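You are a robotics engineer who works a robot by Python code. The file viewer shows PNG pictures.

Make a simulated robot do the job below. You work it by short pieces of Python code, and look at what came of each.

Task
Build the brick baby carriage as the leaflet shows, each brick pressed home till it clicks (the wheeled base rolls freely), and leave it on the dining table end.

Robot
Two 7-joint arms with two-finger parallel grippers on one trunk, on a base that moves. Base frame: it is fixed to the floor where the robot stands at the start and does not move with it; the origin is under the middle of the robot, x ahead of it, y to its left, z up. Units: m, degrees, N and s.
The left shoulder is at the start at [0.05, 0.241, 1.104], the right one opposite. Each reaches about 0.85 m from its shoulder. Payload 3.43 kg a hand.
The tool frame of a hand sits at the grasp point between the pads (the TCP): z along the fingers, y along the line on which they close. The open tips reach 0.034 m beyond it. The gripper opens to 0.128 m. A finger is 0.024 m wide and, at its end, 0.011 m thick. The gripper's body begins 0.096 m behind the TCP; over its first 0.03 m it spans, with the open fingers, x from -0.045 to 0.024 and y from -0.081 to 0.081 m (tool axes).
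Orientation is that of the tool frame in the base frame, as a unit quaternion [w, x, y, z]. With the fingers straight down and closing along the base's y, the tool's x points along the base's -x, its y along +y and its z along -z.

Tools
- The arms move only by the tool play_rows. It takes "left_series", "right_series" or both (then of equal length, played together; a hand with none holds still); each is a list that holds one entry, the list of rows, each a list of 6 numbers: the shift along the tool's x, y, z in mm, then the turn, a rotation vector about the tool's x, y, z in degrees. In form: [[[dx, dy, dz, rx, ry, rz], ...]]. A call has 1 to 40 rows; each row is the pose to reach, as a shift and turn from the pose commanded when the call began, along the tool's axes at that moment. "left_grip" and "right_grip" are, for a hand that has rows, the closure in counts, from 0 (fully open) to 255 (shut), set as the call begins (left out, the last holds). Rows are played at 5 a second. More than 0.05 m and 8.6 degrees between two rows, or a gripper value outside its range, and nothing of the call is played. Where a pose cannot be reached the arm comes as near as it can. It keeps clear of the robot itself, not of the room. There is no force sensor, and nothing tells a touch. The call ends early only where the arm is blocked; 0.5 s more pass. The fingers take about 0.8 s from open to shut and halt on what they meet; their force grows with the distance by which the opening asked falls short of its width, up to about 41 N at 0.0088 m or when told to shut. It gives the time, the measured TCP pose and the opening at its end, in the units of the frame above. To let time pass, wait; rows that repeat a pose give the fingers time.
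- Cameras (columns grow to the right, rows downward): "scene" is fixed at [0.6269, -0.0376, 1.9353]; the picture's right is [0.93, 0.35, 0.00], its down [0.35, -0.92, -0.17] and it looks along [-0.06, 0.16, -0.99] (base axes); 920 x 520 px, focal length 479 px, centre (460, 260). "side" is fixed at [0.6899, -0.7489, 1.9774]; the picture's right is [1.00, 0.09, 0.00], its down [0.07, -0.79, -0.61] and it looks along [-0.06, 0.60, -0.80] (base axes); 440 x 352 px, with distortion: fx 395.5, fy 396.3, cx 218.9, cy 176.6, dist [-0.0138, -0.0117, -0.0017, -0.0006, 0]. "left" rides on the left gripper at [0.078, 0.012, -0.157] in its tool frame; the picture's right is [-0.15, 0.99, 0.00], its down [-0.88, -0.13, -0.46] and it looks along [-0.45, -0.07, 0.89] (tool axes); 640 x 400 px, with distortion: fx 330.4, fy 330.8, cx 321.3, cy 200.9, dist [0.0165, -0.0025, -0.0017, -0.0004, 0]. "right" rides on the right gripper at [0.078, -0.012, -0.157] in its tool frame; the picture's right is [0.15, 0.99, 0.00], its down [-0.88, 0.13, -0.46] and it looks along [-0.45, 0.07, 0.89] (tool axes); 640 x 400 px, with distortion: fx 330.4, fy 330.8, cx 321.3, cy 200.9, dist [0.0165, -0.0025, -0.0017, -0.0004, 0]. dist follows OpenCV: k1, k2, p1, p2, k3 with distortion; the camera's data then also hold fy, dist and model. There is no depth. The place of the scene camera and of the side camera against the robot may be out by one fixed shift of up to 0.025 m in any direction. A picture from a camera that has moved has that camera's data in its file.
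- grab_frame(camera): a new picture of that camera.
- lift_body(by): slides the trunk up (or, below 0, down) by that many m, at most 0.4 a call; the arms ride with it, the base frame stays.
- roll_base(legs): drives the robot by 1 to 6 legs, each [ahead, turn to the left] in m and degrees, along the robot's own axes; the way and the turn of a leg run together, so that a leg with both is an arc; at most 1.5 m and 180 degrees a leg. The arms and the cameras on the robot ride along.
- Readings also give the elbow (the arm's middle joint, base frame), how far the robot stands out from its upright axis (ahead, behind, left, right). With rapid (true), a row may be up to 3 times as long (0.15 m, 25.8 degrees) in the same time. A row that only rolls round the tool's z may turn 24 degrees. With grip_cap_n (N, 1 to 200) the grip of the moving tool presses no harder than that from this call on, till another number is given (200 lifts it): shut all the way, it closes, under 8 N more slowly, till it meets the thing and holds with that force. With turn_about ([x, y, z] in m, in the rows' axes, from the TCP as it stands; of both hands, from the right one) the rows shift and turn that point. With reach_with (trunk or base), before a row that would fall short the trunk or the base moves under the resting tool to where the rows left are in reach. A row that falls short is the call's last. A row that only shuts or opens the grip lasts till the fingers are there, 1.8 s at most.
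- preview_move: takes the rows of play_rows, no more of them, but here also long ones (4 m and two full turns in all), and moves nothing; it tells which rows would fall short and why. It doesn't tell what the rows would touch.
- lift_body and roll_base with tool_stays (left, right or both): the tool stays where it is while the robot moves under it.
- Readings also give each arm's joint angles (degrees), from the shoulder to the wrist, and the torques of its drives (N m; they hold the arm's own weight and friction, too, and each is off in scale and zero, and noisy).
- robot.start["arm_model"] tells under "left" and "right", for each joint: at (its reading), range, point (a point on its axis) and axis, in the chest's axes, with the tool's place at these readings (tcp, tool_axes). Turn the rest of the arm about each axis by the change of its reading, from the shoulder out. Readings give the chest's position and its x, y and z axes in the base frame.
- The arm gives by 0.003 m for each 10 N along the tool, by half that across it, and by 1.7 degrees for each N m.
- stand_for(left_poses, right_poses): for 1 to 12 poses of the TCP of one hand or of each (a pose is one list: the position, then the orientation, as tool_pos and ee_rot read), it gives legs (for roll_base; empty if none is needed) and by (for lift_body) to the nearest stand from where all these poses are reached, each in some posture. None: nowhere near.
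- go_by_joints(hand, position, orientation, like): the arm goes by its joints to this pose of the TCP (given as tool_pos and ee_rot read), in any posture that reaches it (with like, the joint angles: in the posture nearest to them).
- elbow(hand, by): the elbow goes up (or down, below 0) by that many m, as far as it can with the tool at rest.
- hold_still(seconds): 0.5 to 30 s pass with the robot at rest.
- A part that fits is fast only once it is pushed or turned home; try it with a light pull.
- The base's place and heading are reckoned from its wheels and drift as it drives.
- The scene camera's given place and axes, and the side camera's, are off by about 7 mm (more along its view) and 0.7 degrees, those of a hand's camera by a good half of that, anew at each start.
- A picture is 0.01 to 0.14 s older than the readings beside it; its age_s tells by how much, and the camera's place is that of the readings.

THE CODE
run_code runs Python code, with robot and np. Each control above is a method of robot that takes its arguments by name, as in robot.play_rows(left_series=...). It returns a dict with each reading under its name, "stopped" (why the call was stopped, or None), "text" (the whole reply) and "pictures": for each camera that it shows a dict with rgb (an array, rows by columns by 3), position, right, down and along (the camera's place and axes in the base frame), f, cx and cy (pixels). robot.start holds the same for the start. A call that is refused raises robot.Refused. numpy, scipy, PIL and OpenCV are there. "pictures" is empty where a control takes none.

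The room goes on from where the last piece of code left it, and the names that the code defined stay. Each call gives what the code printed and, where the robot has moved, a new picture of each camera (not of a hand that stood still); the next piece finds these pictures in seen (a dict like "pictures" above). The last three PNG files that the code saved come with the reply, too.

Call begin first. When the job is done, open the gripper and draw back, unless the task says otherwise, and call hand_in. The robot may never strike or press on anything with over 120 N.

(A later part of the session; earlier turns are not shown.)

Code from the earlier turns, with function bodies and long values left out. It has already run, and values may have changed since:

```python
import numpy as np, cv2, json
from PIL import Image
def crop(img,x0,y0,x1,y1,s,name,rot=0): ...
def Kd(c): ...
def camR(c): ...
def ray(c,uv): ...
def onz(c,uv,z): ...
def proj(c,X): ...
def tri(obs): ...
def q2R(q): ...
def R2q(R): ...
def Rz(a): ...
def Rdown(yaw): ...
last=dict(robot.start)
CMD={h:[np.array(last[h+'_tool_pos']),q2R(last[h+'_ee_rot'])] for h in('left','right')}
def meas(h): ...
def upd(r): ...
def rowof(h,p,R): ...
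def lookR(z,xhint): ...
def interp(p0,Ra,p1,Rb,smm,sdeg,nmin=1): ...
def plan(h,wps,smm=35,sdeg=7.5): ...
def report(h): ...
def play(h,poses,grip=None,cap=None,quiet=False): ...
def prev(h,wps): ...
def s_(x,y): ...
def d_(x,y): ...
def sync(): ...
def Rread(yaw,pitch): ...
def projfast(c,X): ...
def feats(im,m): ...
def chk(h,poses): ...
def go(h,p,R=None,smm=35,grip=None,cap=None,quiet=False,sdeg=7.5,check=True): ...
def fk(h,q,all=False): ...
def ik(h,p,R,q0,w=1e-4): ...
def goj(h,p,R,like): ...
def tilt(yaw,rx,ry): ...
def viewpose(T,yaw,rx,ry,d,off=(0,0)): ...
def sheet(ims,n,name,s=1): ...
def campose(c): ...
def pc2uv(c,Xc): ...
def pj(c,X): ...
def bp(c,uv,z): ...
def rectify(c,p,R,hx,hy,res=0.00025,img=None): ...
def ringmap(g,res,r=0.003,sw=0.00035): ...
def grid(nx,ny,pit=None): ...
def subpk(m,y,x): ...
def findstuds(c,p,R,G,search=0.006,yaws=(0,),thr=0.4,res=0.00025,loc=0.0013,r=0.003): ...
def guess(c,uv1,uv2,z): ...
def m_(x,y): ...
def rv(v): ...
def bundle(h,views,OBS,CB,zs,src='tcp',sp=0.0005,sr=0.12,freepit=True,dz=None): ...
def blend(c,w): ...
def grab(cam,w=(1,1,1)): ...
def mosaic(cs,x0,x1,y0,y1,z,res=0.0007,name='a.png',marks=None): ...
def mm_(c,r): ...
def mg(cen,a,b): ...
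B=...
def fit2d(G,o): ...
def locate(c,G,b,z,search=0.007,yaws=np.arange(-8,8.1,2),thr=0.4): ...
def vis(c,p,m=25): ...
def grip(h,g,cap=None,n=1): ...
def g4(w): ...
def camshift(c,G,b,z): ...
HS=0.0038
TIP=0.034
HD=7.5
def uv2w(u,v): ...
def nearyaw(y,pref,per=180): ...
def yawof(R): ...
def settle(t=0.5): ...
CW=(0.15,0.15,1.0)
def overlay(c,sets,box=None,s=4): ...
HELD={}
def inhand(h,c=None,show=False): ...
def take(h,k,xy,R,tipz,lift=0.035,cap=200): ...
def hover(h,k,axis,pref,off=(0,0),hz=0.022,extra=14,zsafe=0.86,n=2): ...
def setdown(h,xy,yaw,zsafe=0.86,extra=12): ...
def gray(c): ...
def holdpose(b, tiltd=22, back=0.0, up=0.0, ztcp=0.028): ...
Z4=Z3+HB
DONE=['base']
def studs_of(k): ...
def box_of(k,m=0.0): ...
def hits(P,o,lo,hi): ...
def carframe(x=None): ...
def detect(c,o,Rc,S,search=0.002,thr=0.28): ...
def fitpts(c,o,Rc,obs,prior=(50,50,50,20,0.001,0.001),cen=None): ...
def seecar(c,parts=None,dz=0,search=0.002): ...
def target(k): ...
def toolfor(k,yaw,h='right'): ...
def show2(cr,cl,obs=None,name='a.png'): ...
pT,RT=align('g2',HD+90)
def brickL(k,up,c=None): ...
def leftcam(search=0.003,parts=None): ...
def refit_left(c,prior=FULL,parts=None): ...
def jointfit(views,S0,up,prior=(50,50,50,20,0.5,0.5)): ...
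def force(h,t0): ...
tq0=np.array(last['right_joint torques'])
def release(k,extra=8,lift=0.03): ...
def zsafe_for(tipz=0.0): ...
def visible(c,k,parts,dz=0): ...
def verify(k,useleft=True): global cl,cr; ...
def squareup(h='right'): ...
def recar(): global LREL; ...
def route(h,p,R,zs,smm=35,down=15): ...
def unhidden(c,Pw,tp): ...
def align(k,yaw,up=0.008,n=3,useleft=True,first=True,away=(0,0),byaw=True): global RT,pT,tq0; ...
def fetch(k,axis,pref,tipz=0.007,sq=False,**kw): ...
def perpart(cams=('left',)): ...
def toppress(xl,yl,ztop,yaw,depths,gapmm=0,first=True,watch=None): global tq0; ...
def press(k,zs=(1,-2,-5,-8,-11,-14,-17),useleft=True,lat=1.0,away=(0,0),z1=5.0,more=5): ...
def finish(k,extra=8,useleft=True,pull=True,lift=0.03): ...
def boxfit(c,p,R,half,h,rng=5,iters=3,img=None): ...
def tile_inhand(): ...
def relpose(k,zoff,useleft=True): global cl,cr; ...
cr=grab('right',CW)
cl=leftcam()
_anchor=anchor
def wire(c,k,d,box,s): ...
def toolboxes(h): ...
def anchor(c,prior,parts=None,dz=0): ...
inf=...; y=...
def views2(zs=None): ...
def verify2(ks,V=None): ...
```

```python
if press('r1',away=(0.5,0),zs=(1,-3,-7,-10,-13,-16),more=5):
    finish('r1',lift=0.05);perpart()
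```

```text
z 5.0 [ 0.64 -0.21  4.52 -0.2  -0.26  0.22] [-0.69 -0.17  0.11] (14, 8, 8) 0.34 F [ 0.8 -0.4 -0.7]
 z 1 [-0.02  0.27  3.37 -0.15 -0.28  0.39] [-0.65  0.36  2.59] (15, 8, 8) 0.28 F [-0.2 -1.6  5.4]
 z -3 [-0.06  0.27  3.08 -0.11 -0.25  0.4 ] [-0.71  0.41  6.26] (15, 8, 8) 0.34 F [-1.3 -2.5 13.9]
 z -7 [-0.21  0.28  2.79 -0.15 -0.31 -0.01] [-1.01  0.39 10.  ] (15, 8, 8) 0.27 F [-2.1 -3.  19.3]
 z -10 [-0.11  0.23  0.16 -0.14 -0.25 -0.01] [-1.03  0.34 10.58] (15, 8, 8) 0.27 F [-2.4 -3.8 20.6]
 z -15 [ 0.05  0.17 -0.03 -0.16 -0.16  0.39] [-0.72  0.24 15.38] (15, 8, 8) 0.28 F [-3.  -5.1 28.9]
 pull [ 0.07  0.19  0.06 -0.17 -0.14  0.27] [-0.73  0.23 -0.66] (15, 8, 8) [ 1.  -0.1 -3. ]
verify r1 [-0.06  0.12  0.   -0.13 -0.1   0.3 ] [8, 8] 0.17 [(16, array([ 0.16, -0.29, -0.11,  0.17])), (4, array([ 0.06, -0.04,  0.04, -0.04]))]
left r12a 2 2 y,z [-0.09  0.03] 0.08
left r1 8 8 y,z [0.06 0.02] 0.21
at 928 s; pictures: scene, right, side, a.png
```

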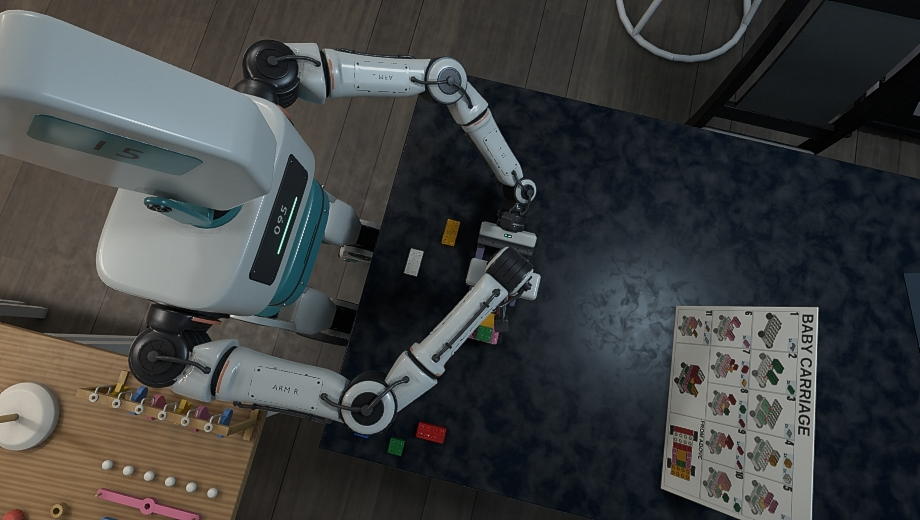

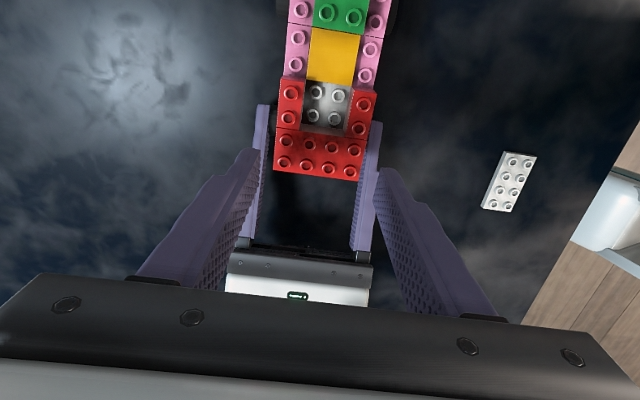

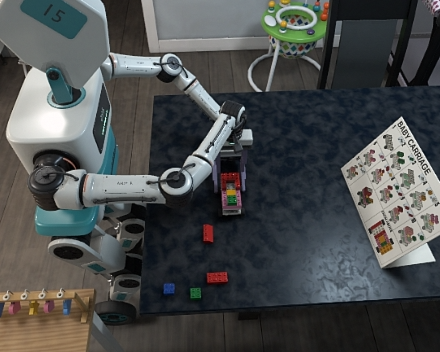

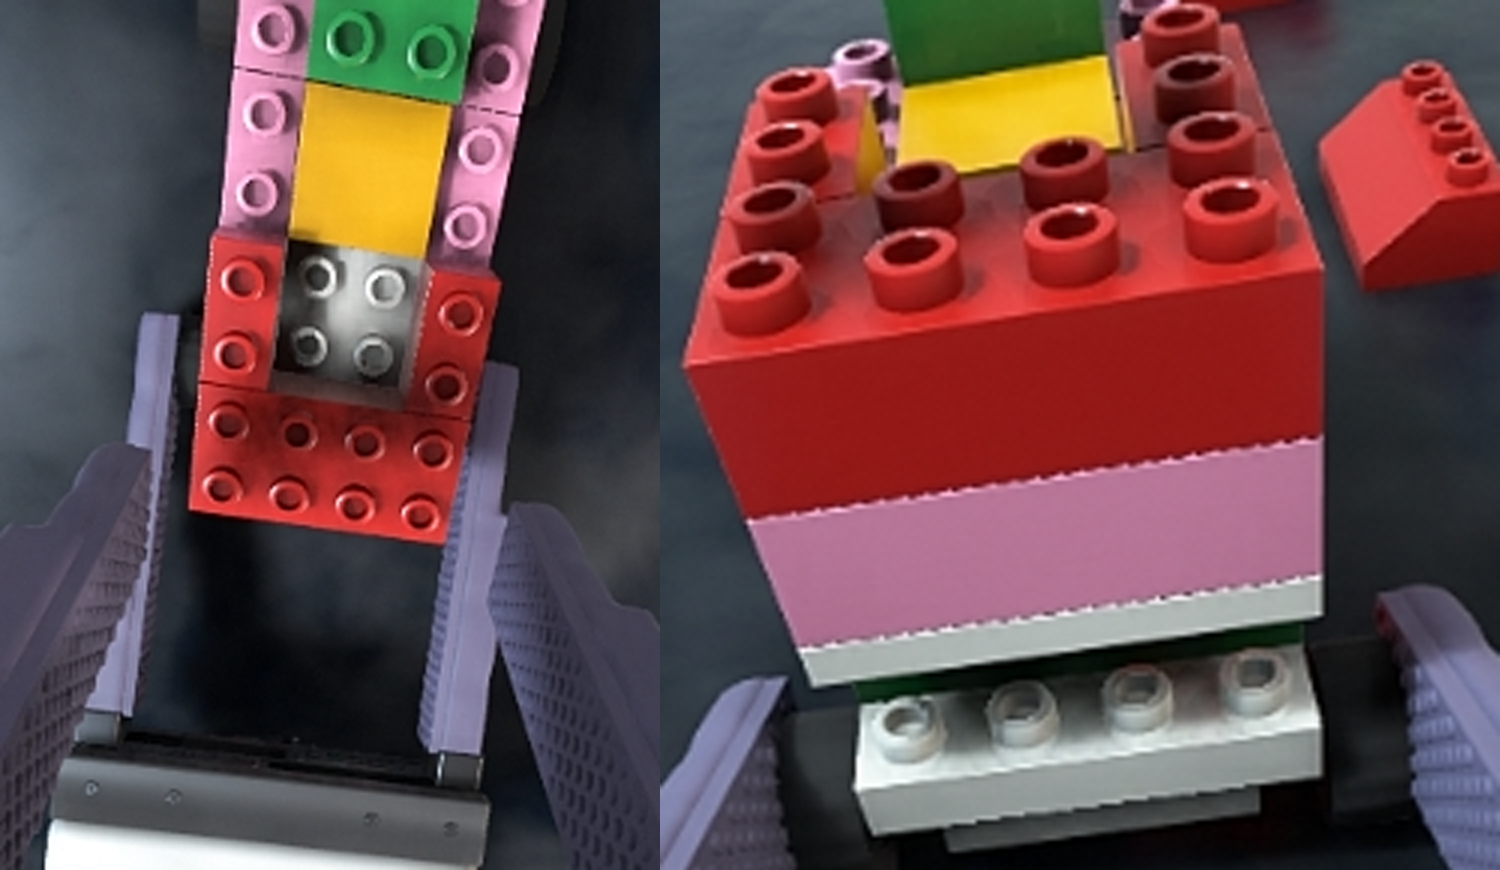

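```python
fetch('r2',0,98)
align('r2',HD+90,up=0.009,useleft=False)
if press('r2',zs=(1,-2,-5,-8,-11,-14),more=7,useleft=False):
    finish('r2',lift=0.05,useleft=False)
```

```text
r2 found [   0.6295   -0.2444 -172.056 ] 8 / 8 0.08 1.001 moved [-0.77 -0.03 -0.07]
r2 found [   0.6289   -0.2444 -172.1357] 8 / 8 0.08 1.002 moved [-0.61  0.04 -0.08]
held r2 gap 0.0624 0.0624 tool xyz mm [-0.17  0.1  18.  ] exp [ 0.  0. 18.] yaw 90.01 8 0.15 scale 1.0032
hover r2 [ 0.06  1.54  8.88  0.07 -0.28 -0.36] tool yaw 0.2 {'tool': array([ 0.16,  1.5 , -0.26]), 'n': (16, 8), 'rms': 0.17, 'L': None}
hover r2 [-0.38 -0.68  8.86 -0.43 -0.2  -0.38] tool yaw -0.28 {'tool': array([-0.27,  0.8 , -0.25]), 'n': (16, 8), 'rms': 0.17, 'L': None}
hover r2 [-0.5  -0.71  8.54 -0.43 -0.2  -0.39] tool yaw -0.29 {'tool': array([-0.55,  0.43, -0.58]), 'n': (16, 8), 'rms': 0.17, 'L': None}
 z 5.0 [ 0.62 -0.49  4.81  0.05 -0.31 -0.35] [ 0.42  0.43 -0.34] (16, 8) 0.16 F [ 0.6 -0.3  0. ]
 z 1 [ 0.63 -0.53  3.51  0.14 -0.25 -0.41] [0.37 0.4  2.38] (16, 8) 0.16 F [-0.6 -0.2  5.6]
 z -2 [ 0.64 -0.55  3.45  0.11 -0.24 -0.39] [0.38 0.38 5.34] (16, 8) 0.16 F [-2.5 -0.9 11.8]
 z -5 [ 0.65 -0.58  3.55  0.12 -0.23 -0.36] [0.44 0.36 8.4 ] (16, 8) 0.16 F [-2.7 -2.2 17.2]
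 z -8 [ 0.68 -0.6   3.5   0.1  -0.26 -0.32] [ 0.47  0.35 11.35] (16, 8) 0.16 F [-3.1 -1.9 22.8]
 z -11 [ 0.7  -0.62  3.51  0.08 -0.27 -0.28] [ 0.5   0.3  14.34] (16, 8) 0.15 F [-3.6 -3.1 28.4]
 z -14 [ 0.7  -0.57  3.47  0.11 -0.24 -0.31] [ 0.47  0.38 17.32] (16, 8) 0.16 F [-1.7 -3.3 33. ]
at 953 s; pictures: scene, right, side, a.png
```

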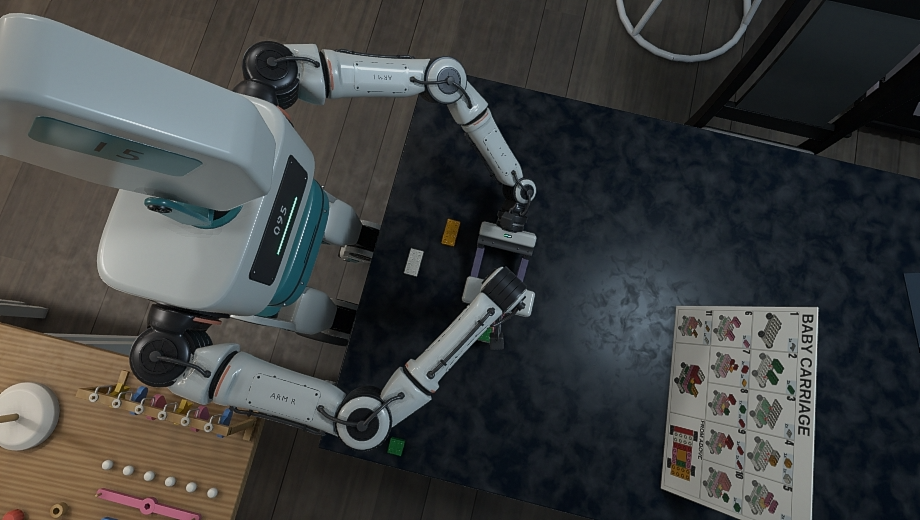

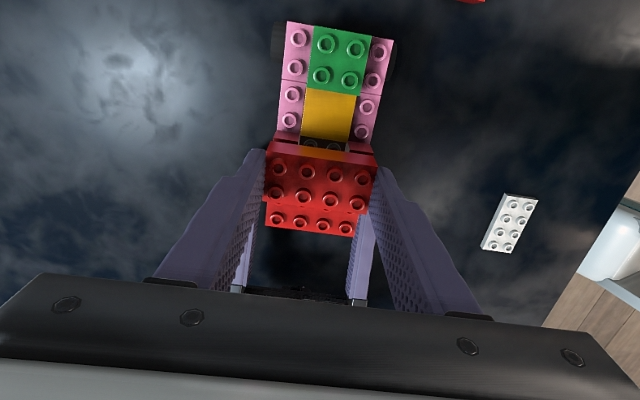

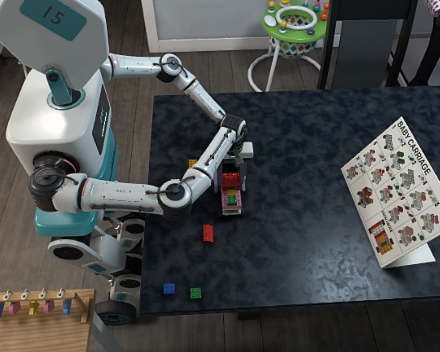

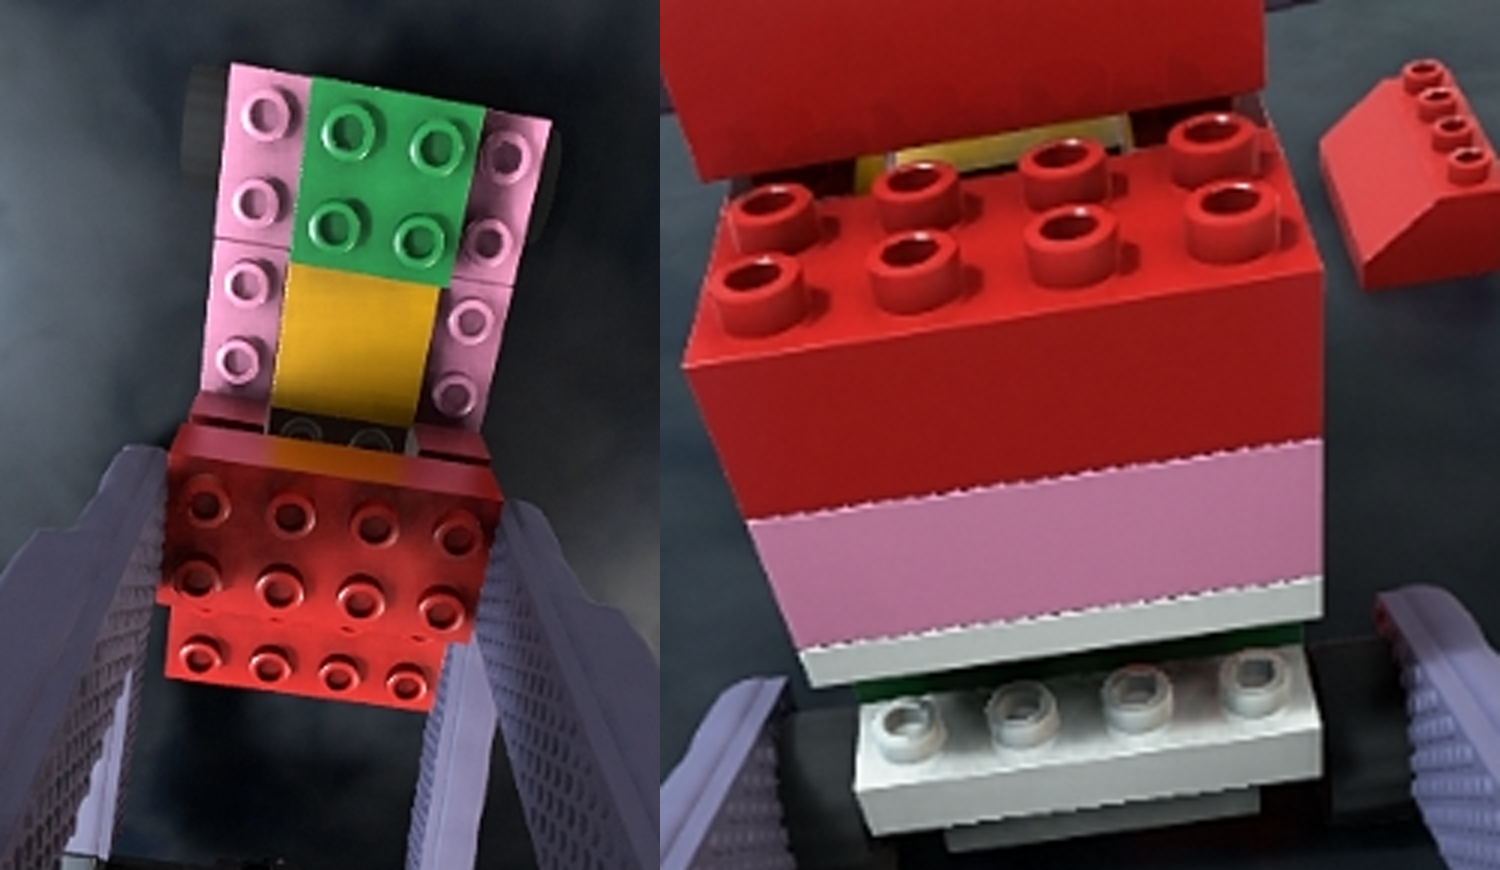

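```python
def press(k,zs=(-2,-5,-8,-11,-14,-17),useleft=True,away=(0,0),more=5,tol=0.42,tries=6):
    global pT,tq0
    Rc=carframe()[1];aw=Rc@np.r_[away,0]*1e-3
    def step(z,off=0):
        go('right',pT+off+[0,0,z*1e-3],RT,quiet=True,check=False,smm=4.3);settle()
        y,inf=relpose(k,z*1e-3,useleft);F=force('right',tq0);print(' z',z,np.round(y,2),inf['tool'],inf['n'],inf['rms'],'F',np.round(F,1));return y,F
    for t in range(tries):
        go('right',pT+aw+[0,0,0.0055],RT,quiet=True,check=False,smm=4.3);settle();tq0=np.array(last['right_joint torques'])
        y,F=step(1.5)
        if np.hypot(y[0],y[1])<tol and y[2]<4.2: break
        if np.hypot(y[0],y[1])>2.5: show2(cr,cl);return False
        pT=pT-0.6*Rc@np.r_[y[:2],0]*1e-3
        go('right',pT+aw+[0,0,0.0095],RT,quiet=True,check=False,smm=4.3)
    else: show2(cr,cl);return False
    for z in zs:
        y,F=step(z)
        if -1.2<y[2]<1.0:
            y,F=step(z-more);return True
        if np.hypot(y[0],y[1])>1.0 or y[2]>4.6 or F[2]>40 or y[2]<-1.2: break
    show2(cr,cl);return False
go('right',pT+[0,0,0.0095],RT,quiet=True,check=False,smm=4.3)
pT=pT-0.6*carframe()[1]@np.array([0.65,-0.55,0])*1e-3
if press('r2',more=7,useleft=False):
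    finish('r2',lift=0.05,useleft=False)
```

```text
z 1.5 [-0.61 -0.52  3.38  0.02 -0.18 -0.4 ] [-0.49  0.06  1.72] (16, 8) 0.16 F [ 0.2 -0.1  3.7]
 z 1.5 [ 0.12  0.17  2.93 -0.11 -0.16 -0.31] [-0.09  0.46  1.26] (16, 8) 0.16 F [ 1.9 -0.5  2. ]
 z -2 [ 0.14  0.19  2.16 -0.17 -0.24 -0.32] [-0.09  0.47  3.99] (16, 8) 0.17 F [-0.2 -2.   9.2]
 z -5 [ 0.14  0.17 -0.52 -0.17 -0.26 -0.29] [-0.08  0.49  4.3 ] (16, 8) 0.18 F [-0.5 -1.8  9.7]
 z -12 [ 0.16  0.21 -0.65 -0.15 -0.25 -0.34] [-0.07  0.55 11.2 ] (16, 8) 0.17 F [-1.7 -3.9 21.2]
 pull [ 0.13  0.19 -0.44 -0.15 -0.29 -0.32] [-0.07  0.54 -1.83] (16, 8) [ 0.1 -1.3 -1.3]
verify r2 [-0.36  0.06  0.43 -0.07 -0.38 -0.26] [8] 0.1 [(16, array([ 0.35, -0.91,  0.41,  0.08]))]
at 970 s; pictures: scene, right, side, a.png
```

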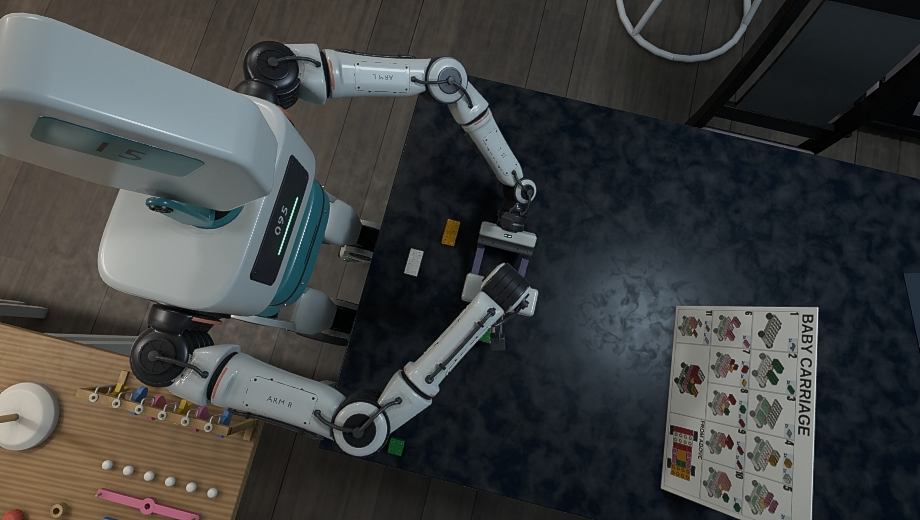

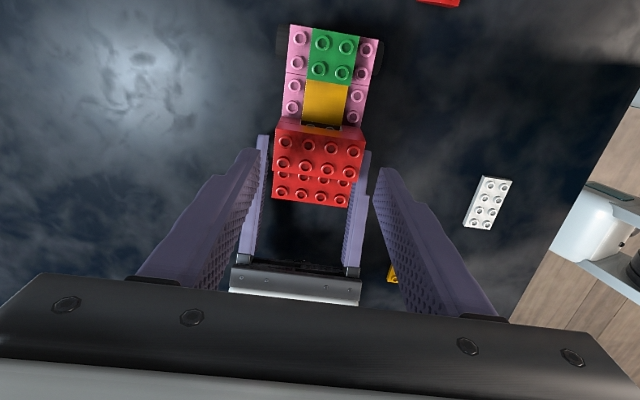

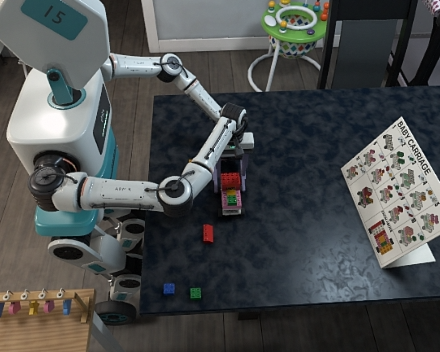

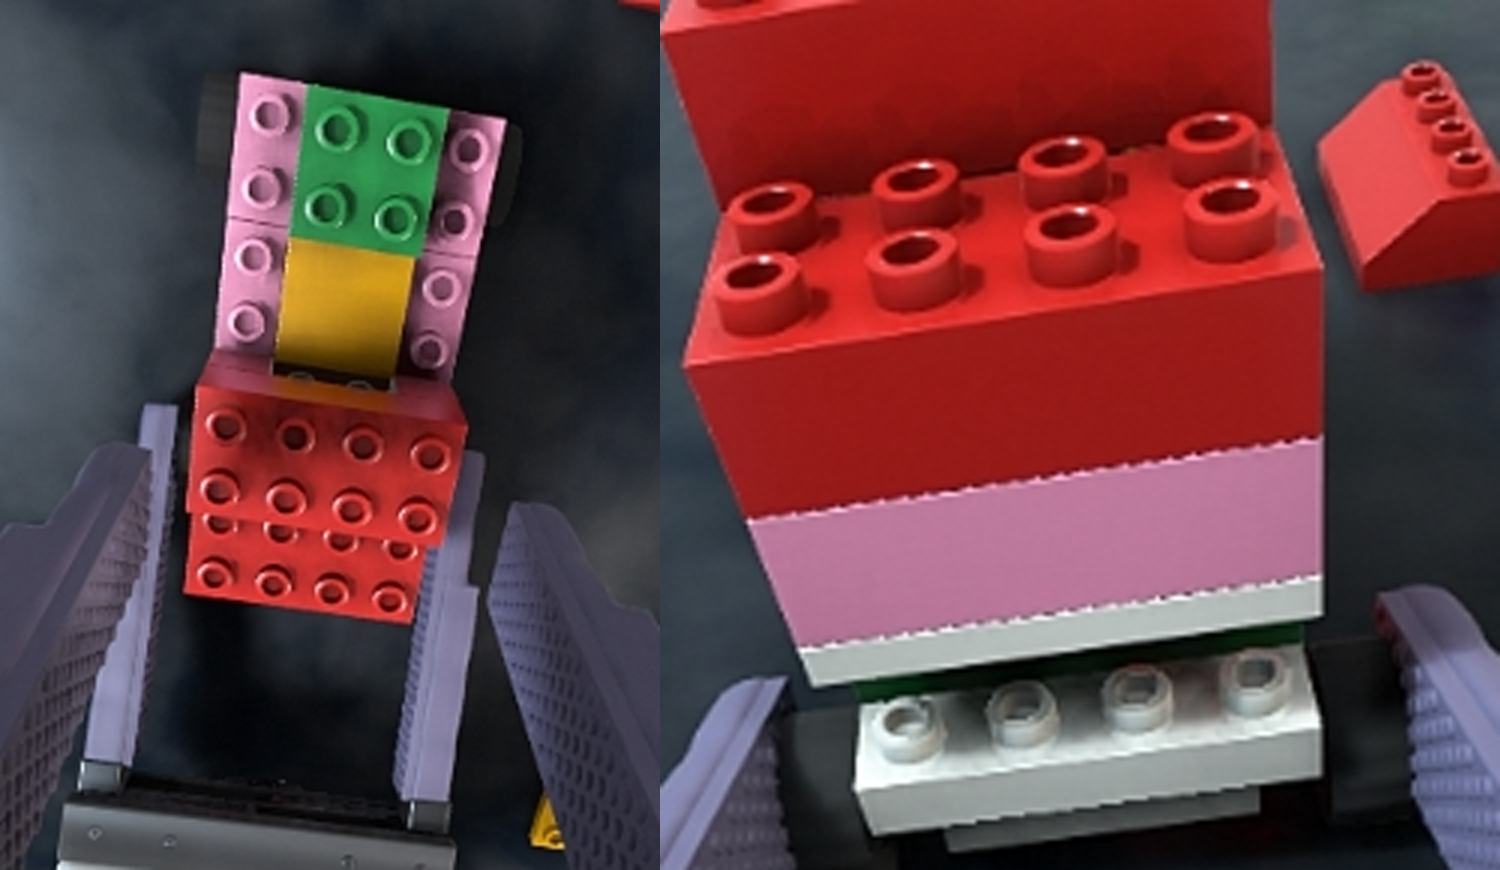

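```python
xy,R,wid=hover('right','slope',0,HD,off=(0,0.007),zsafe=zsafe_for());take('right','slope',xy,R,0.005,lift=0.05)
go('right',CMD['right'][0]+[0,0,0.03],Rdown(HD+90),quiet=True);settle()
H_=HELD['right'];H_['p']=np.array([0.007,0,H_['p'][2]]);squareup()
p1,R1,n,e,sc,c,o_=inhand('right');print(p1*1000,np.degrees(np.arctan2(R1[1,0],R1[0,0])),n,e,sc)
assert n==4 and e<0.25
H_['p']=p1
align('slope',HD+90,up=0.009,away=(2,0),useleft=False)
```

```text
slope found [  0.5764  -0.0866 -83.1657] 4 / 4 0.04 1.002 moved [-0.01 -0.14  0.04]
slope found [  0.5764  -0.0867 -83.1112] 4 / 4 0.05 1.002 moved [ 0.03 -0.04  0.05]
held slope gap 0.0623 0.0623 tool xyz mm [ 7.4   0.15 16.  ] exp [ 7.  0. 16.] yaw -89.91 4 0.06 scale 0.9977
[ 7.4695  0.0741 16.    ] -89.87496163742334 4 0.2 0.9886
hover slope [-0.26  0.1   8.58  0.01 -0.13  0.  ] tool yaw 0.03 {'tool': array([-0.34, -0.  , -0.11]), 'n': (15, 4), 'rms': 0.39, 'L': None}
at 989 s; pictures: scene, right, side, a.png
```

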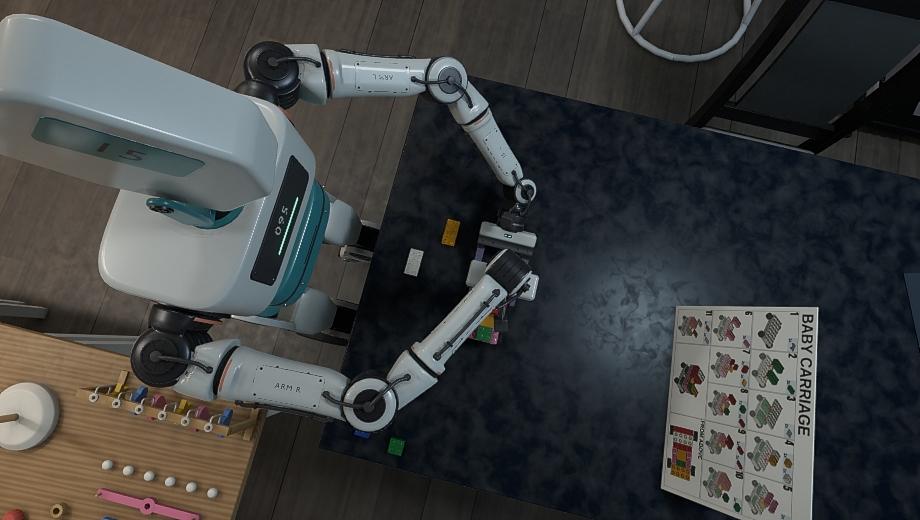

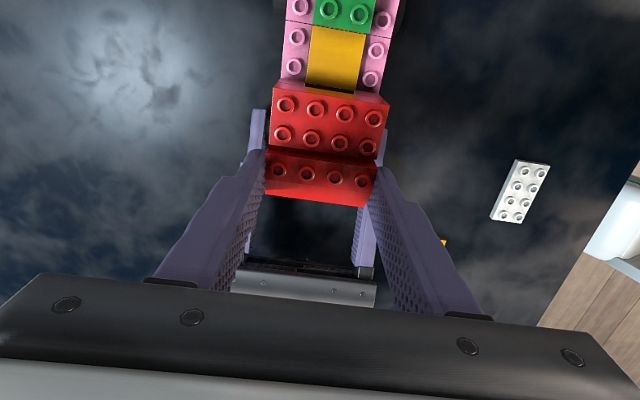

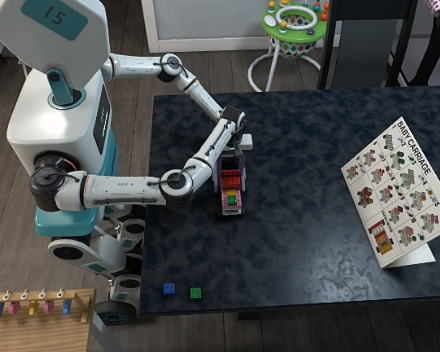

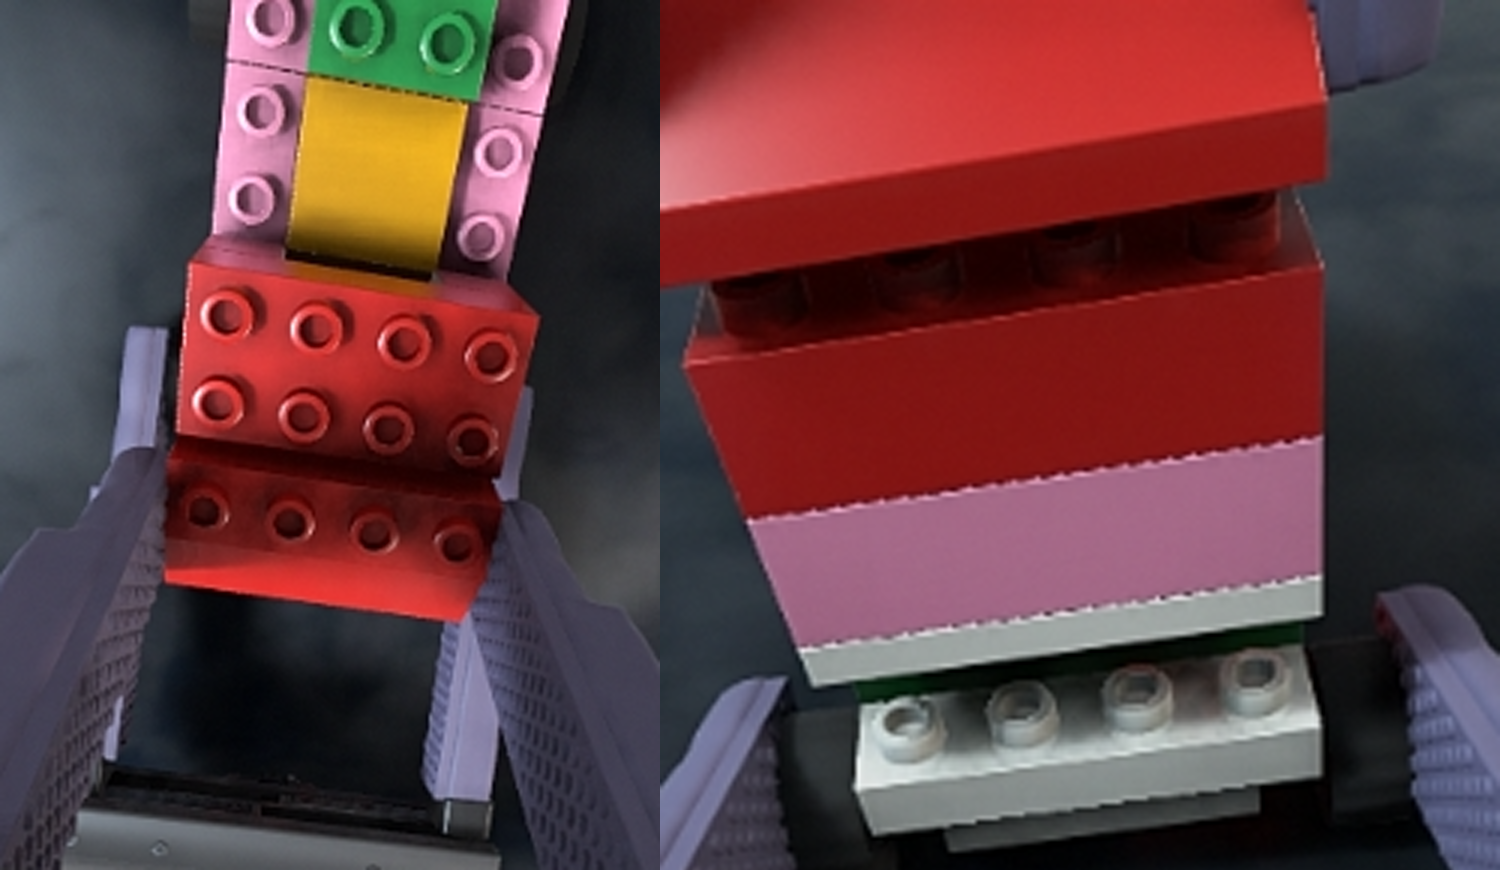

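```python
if press('slope',away=(0.4,0),zs=(-3,-7,-10,-13,-16),more=5,useleft=False):
    finish('slope',lift=0.05,useleft=False)
```

```text
z 1.5 [-0.02  0.07  3.26 -0.11 -0.13  0.  ] [-0.44  0.02  2.13] (16, 4) 0.36 F [-1.4 -1.6  4.8]
 z -3 [-0.01  0.13  2.64 -0.11 -0.13  0.  ] [-0.55  0.12  6.18] (16, 4) 0.35 F [-1.6 -2.  12.1]
 z -7 [-0.13  0.13  2.1  -0.11 -0.12  0.  ] [-0.96  0.12 10.01] (16, 4) 0.29 F [-2.5 -1.7 20.1]
 z -10 [-0.15  0.15  1.44 -0.11 -0.12  0.  ] [-1.27  0.12 12.7 ] (16, 4) 0.24 F [-2.9 -2.5 24.7]
 z -13 [-0.09  0.21 -0.69 -0.06 -0.12  0.  ] [-0.99  0.19 13.29] (16, 4) 0.3 F [-3.4 -2.3 25.9]
 z -18 [ 0.02  0.19 -0.84 -0.07 -0.12  0.  ] [-0.78  0.18 18.01] (16, 4) 0.33 F [-4.5 -4.3 35.3]
 pull [-0.05  0.14 -0.25 -0.09 -0.12  0.  ] [-0.72  0.14 -0.79] (16, 4) [-0.3  1.  -0.8]
verify slope [-0.17  0.06 -0.2  -0.09  0.01  0.  ] [4] 0.11 [(16, array([ 0.93, -0.65,  0.37,  0.04]))]
at 1004 s; pictures: scene, right, side, a.png
```

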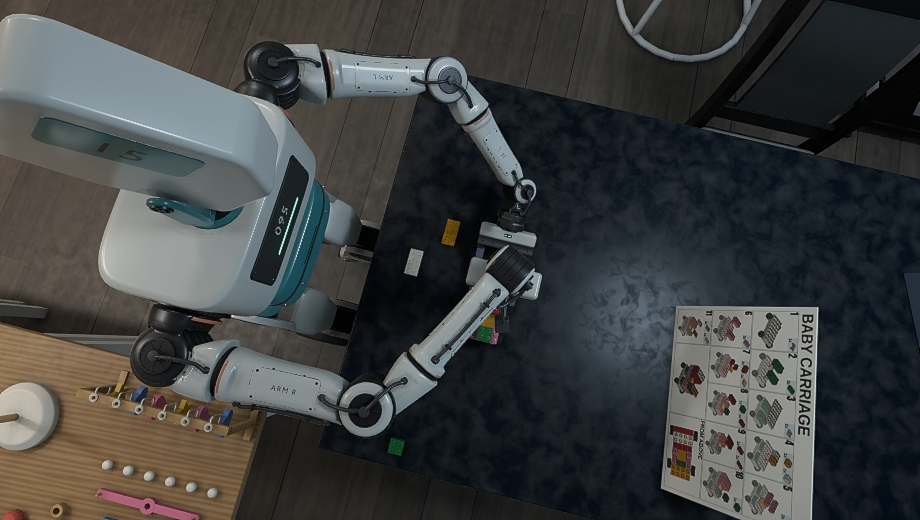

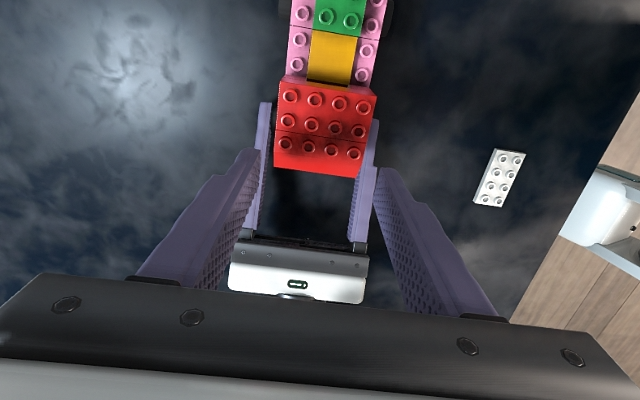

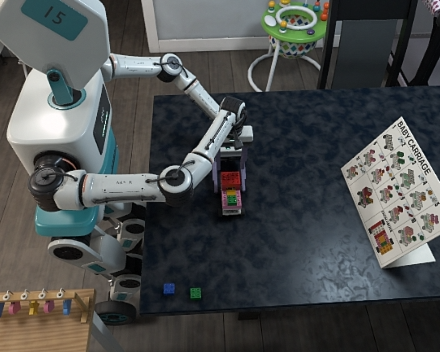

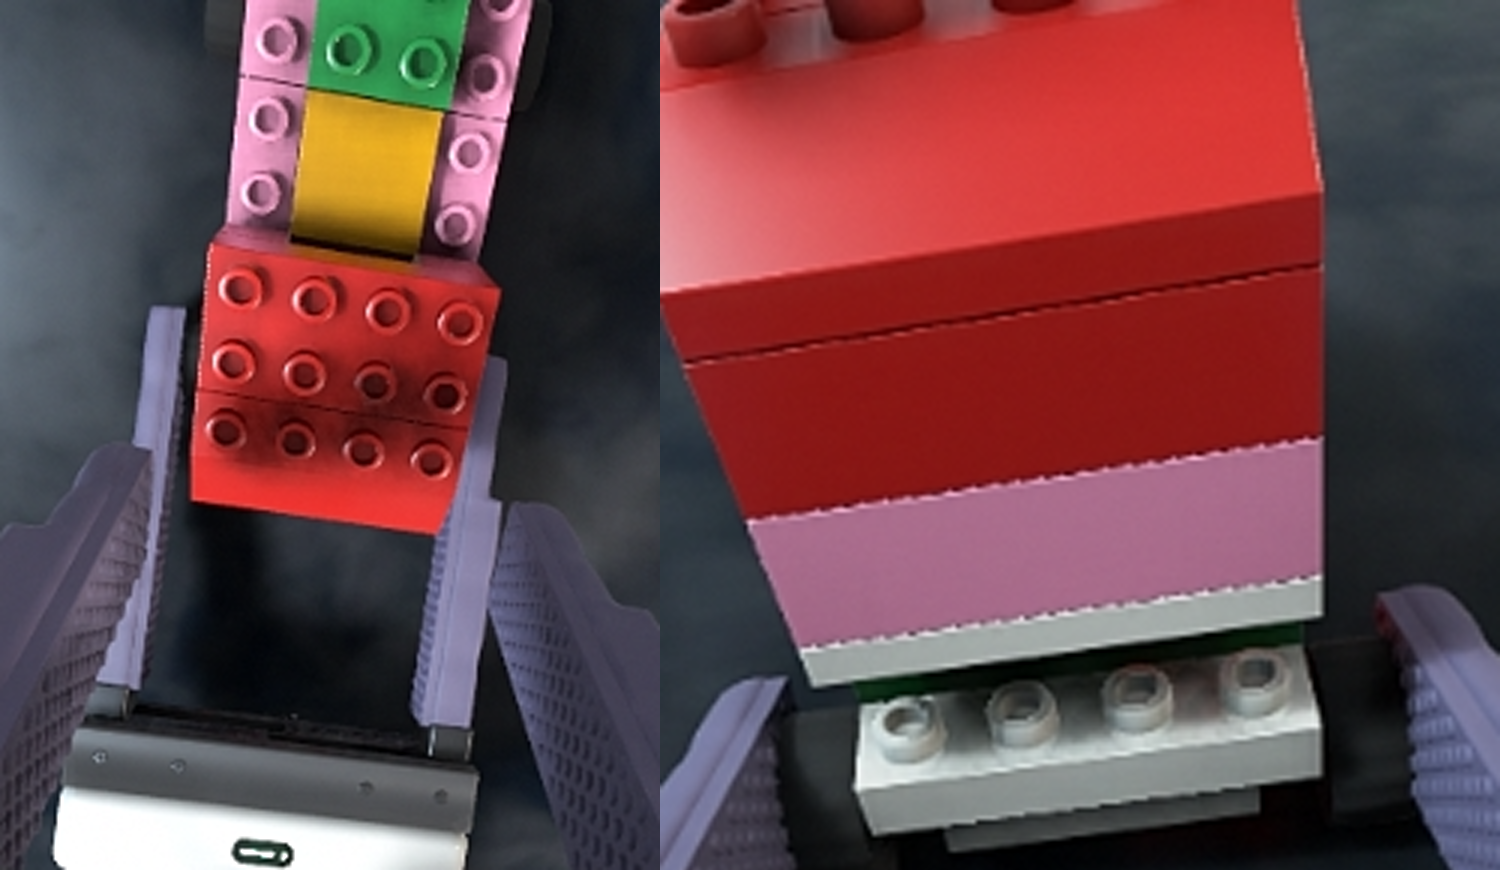

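```python
def avgleft(n=6):
    cs=[leftcam() for i in range(n)];c=cs[0];c['avg']=np.mean([x['rgb'].astype(np.float32) for x in cs],0);return c
def faceview(c,name='a.png',z0=0.015,z1=0.075):
    o,Rc=carframe();Rf=np.c_[Rc[:,1],[0,0,-1.],Rc[:,0]];zc=(z0+z1)/2
    im,nx,ny=rectify(c,o+Rc@[0.0639,0,zc],Rf,0.036,(z1-z0)/2,res=0.00006,img=c['avg']);Image.fromarray(np.clip(im,0,255).astype(np.uint8)).save(name)
    zs=(zc-np.arange(-ny,ny+1)*0.00006)*1000;pr=im[:,nx-350:nx+350].mean(1);return zs,pr
cl=avgleft();zs,pr=faceview(cl)
for z,p_ in list(zip(zs,pr))[::2]:
    if 62.0<z<65.2: print(round(z,2),np.round(p_))
```

```text
65.16 [156.  28.  25.]
65.04 [156.  29.  26.]
64.92 [155.  31.  28.]
64.8 [155.  33.  30.]
64.68 [153.  34.  31.]
64.56 [147.  32.  30.]
64.44 [138.  27.  25.]
64.32 [124.  17.  16.]
64.2 [111.   8.   7.]
64.08 [104.   3.   3.]
63.96 [109.   7.   6.]
63.84 [123.  19.  18.]
63.72 [142.  33.  32.]
63.6 [158.  44.  42.]
63.48 [166.  47.  45.]
63.36 [166.  44.  42.]
63.24 [161.  37.  34.]
63.12 [157.  31.  28.]
63.0 [155.  27.  25.]
62.88 [154.  26.  24.]
62.76 [155.  27.  24.]
62.64 [155.  27.  25.]
62.52 [156.  28.  25.]
62.4 [156.  28.  25.]
62.28 [156.  28.  25.]
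62.16 [156.  28.  25.]
62.04 [155.  28.  25.]
at 1004 s; pictures: a.png
```

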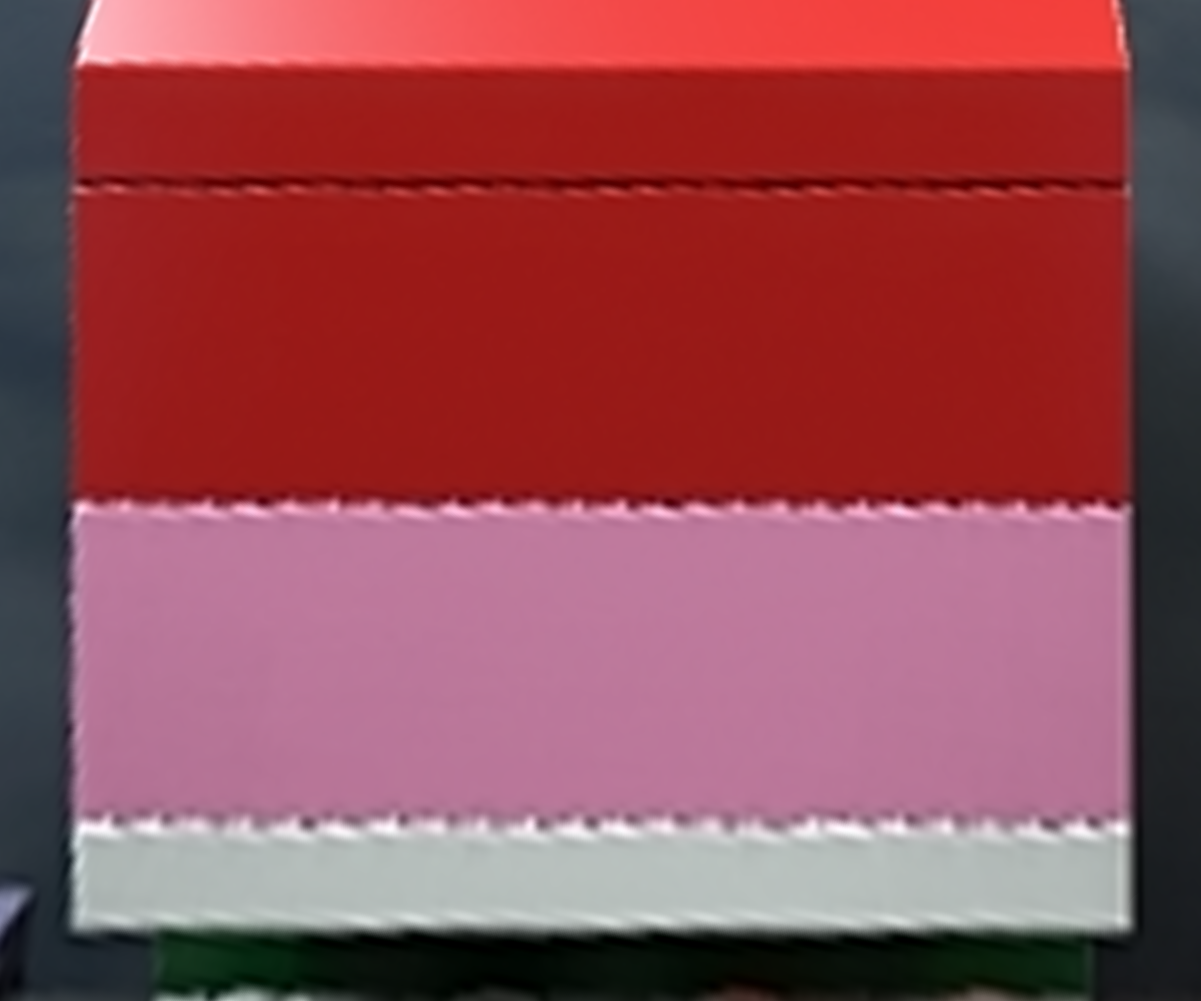

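```python
def gapline(c,zc=64.1):
    zs,pr=faceview(c);m=(np.abs(zs-zc)<0.7);return round(float(np.maximum(155-pr[m,0],0).sum()*0.06/155),3),float(pr[m,0].min().round())
print('before',gapline(cl))
o,Rc=carframe();R=Rdown(B['base'][3][2]);p=o+Rc@[0.053,0,Z4+0.0022+TIP]
cr=grab('right',CW);x,n,e=anchor(cr,(50,50,2,20,.15,.15));print(x);p=p+Rc@np.r_[x[:2],0]*1e-3
play('right',plan('right',[(p+[0,0,0.03],R,15),(p,R,4)]),grip=g4(76),quiet=True);settle()
grip('right',255,cap=200);settle();print(last['right_finger_gap']);tq0=np.array(last['right_joint torques'])
for d in(4,8,12,16,19):
    go('right',p-[0,0,d*1e-3],R,quiet=True,check=False,smm=4.2);settle();F=force('right',tq0);cl=avgleft(2)
    print(d,np.round(F,1),round((last['right_tool_pos'][2]-p[2])*1000,1),gapline(cl))
    if F[2]>36: break
go('right',p-[0,0,0.0005],R,quiet=True,check=False,smm=4.2);settle();grip('right',g4(74));settle()
go('right',p+[0,0,0.01],R,quiet=True,smm=4);go('right',p+[0,0,0.05],R,quiet=True);settle()
cl=avgleft();print('after',gapline(cl))
```

```text
before (0.189, 104.0)
[ 0.6572 -0.7452 -0.0738  0.0623 -0.0559  0.0046]
0.0625
4 [-1.2 -1.1  7.7] 0.8 (0.273, 96.0)
8 [-1.9 -2.2 15.6] 0.8 (0.366, 88.0)
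12 [-2.4 -3.1 22.8] -0.6 (0.222, 97.0)
16 [-2.9 -4.  28.7] -0.7 (0.19, 99.0)
19 [-3.7 -4.8 36.1] -0.8 (0.16, 129.0)
after (0.142, 127.0)
at 1020 s; pictures: scene, right, side, a.png
```

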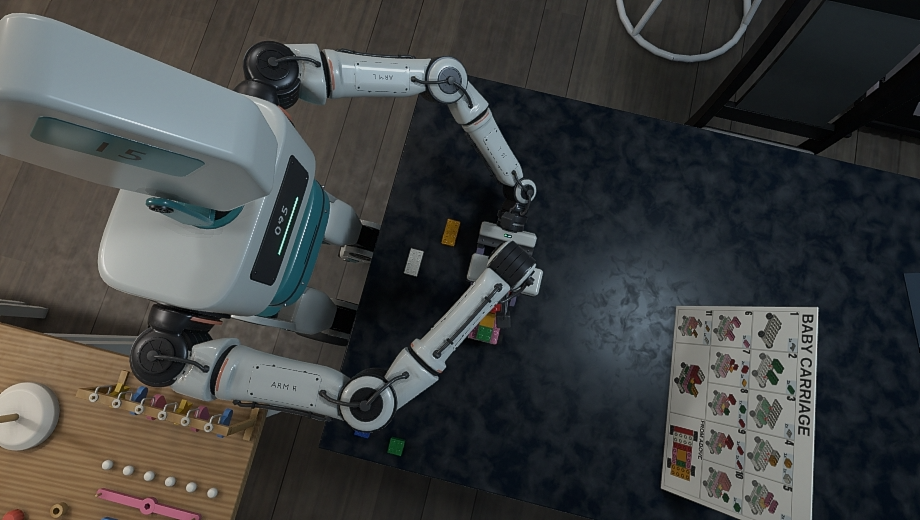

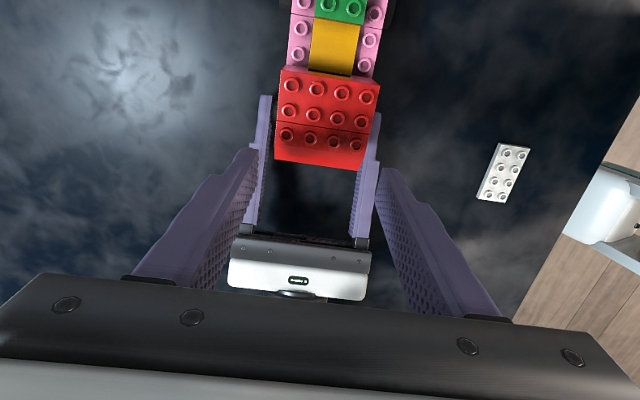

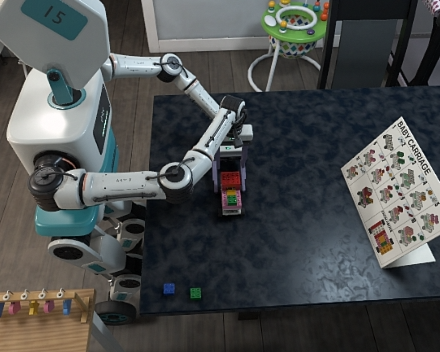

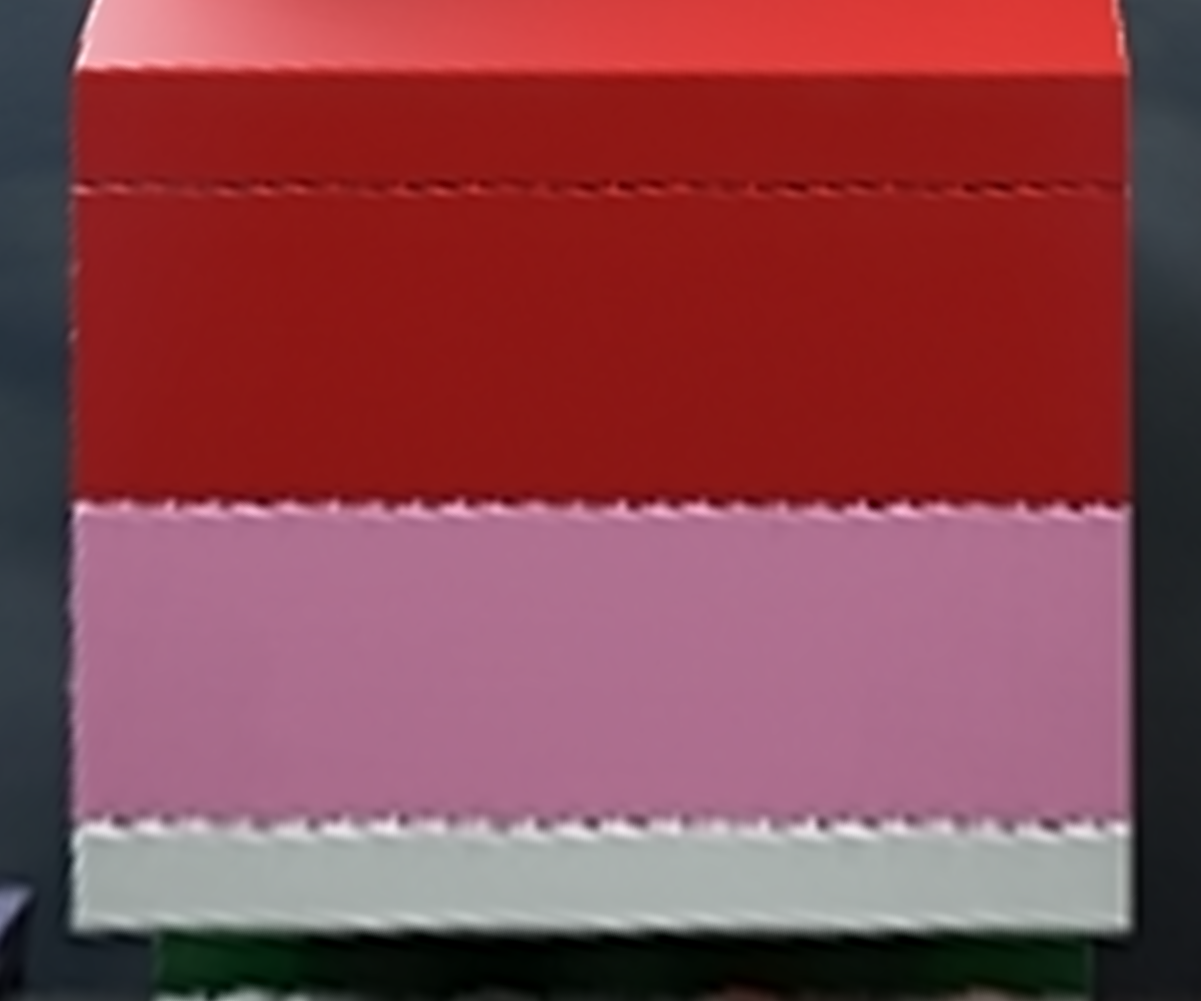

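```python
def recar():
    settle();cr=grab('right',CW);o,Rc=carframe();obs=seecar(cr,search=0.004);x,e=fitpts(cr,o,Rc,obs,prior=(50,50,0.3,20,0.1,0.1));print('car',np.round(x,2),round(e,2),len(obs))
    B['base'][3]=B['base'][3]+np.r_[(Rc@x[:3])[:2]*1e-3,x[3]]
V=verify2(['r2','slope'])
go('right',np.r_[uv2w(0.52,-0.07),0.95],Rdown(HD+90),quiet=True);recar()
fetch('g22b',0,HD,off=(0,0.008))
align('g22b',HD+90,up=0.009,useleft=False)
```

```text
view 12 [ 0.39 -1.93  0.82 -0.14 -0.08  0.08] 0.21
 view 12 [ 0.31 -0.68  1.01 -0.11  0.02  0.09] 0.18
 view 10 [ 0.41 -0.81  0.67 -0.31  0.    0.03] 0.18
  p14a [-0.01 -0.16 -0.02 -0.42] [2, 2, 2] 0.08
  p14b [-0.06  0.06 -0.05  0.1 ] [2, 2, 2] 0.08
  pB [ 0.03  0.03  0.12 -0.05] [4, 4, 2] 0.29
  g22a [-0.   -0.01  0.07 -0.04] [4, 4, 4] 0.1
* r2 [-0.28  0.04  0.23  0.08] [8, 8, 6] 0.13
* slope [-0.23  0.08  0.06  0.  ] [4, 4, 4] 0.16
car [ 0.94 -0.66  0.23  0.02 -0.08  0.02] 0.14 24
g22b found [  0.5672  -0.3016 -81.9754] 4 / 4 0.05 1.002 moved [-0.45  0.27 -0.79]
g22b found [  0.567   -0.3023 -81.8081] 4 / 4 0.06 1.004 moved [-0.14 -0.65  0.17]
held g22b gap 0.0304 0.0304 tool xyz mm [ 8.08  0.18 18.  ] exp [ 8. -0. 18.] yaw -90.56 4 0.09 scale 1.0052
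hover g22b [ 0.81 -0.38  9.19 -0.57  0.01 -0.13] tool yaw -0.83 {'tool': array([ 0.88, -0.27,  0.01]), 'n': (6, 4), 'rms': 0.36, 'L': None}
hover g22b [-0.33  0.18  9.17 -0.11  0.01 -0.16] tool yaw -0.34 {'tool': array([ 0.54, -0.09, -0.03]), 'n': (6, 4), 'rms': 0.37, 'L': None}
hover g22b [-0.44  0.16  9.17 -0.2   0.02 -0.17] tool yaw -0.4 {'tool': array([ 0.27, -0.02, -0.01]), 'n': (6, 4), 'rms': 0.37, 'L': None}
at 1050 s; pictures: scene, right, side, a.png
```

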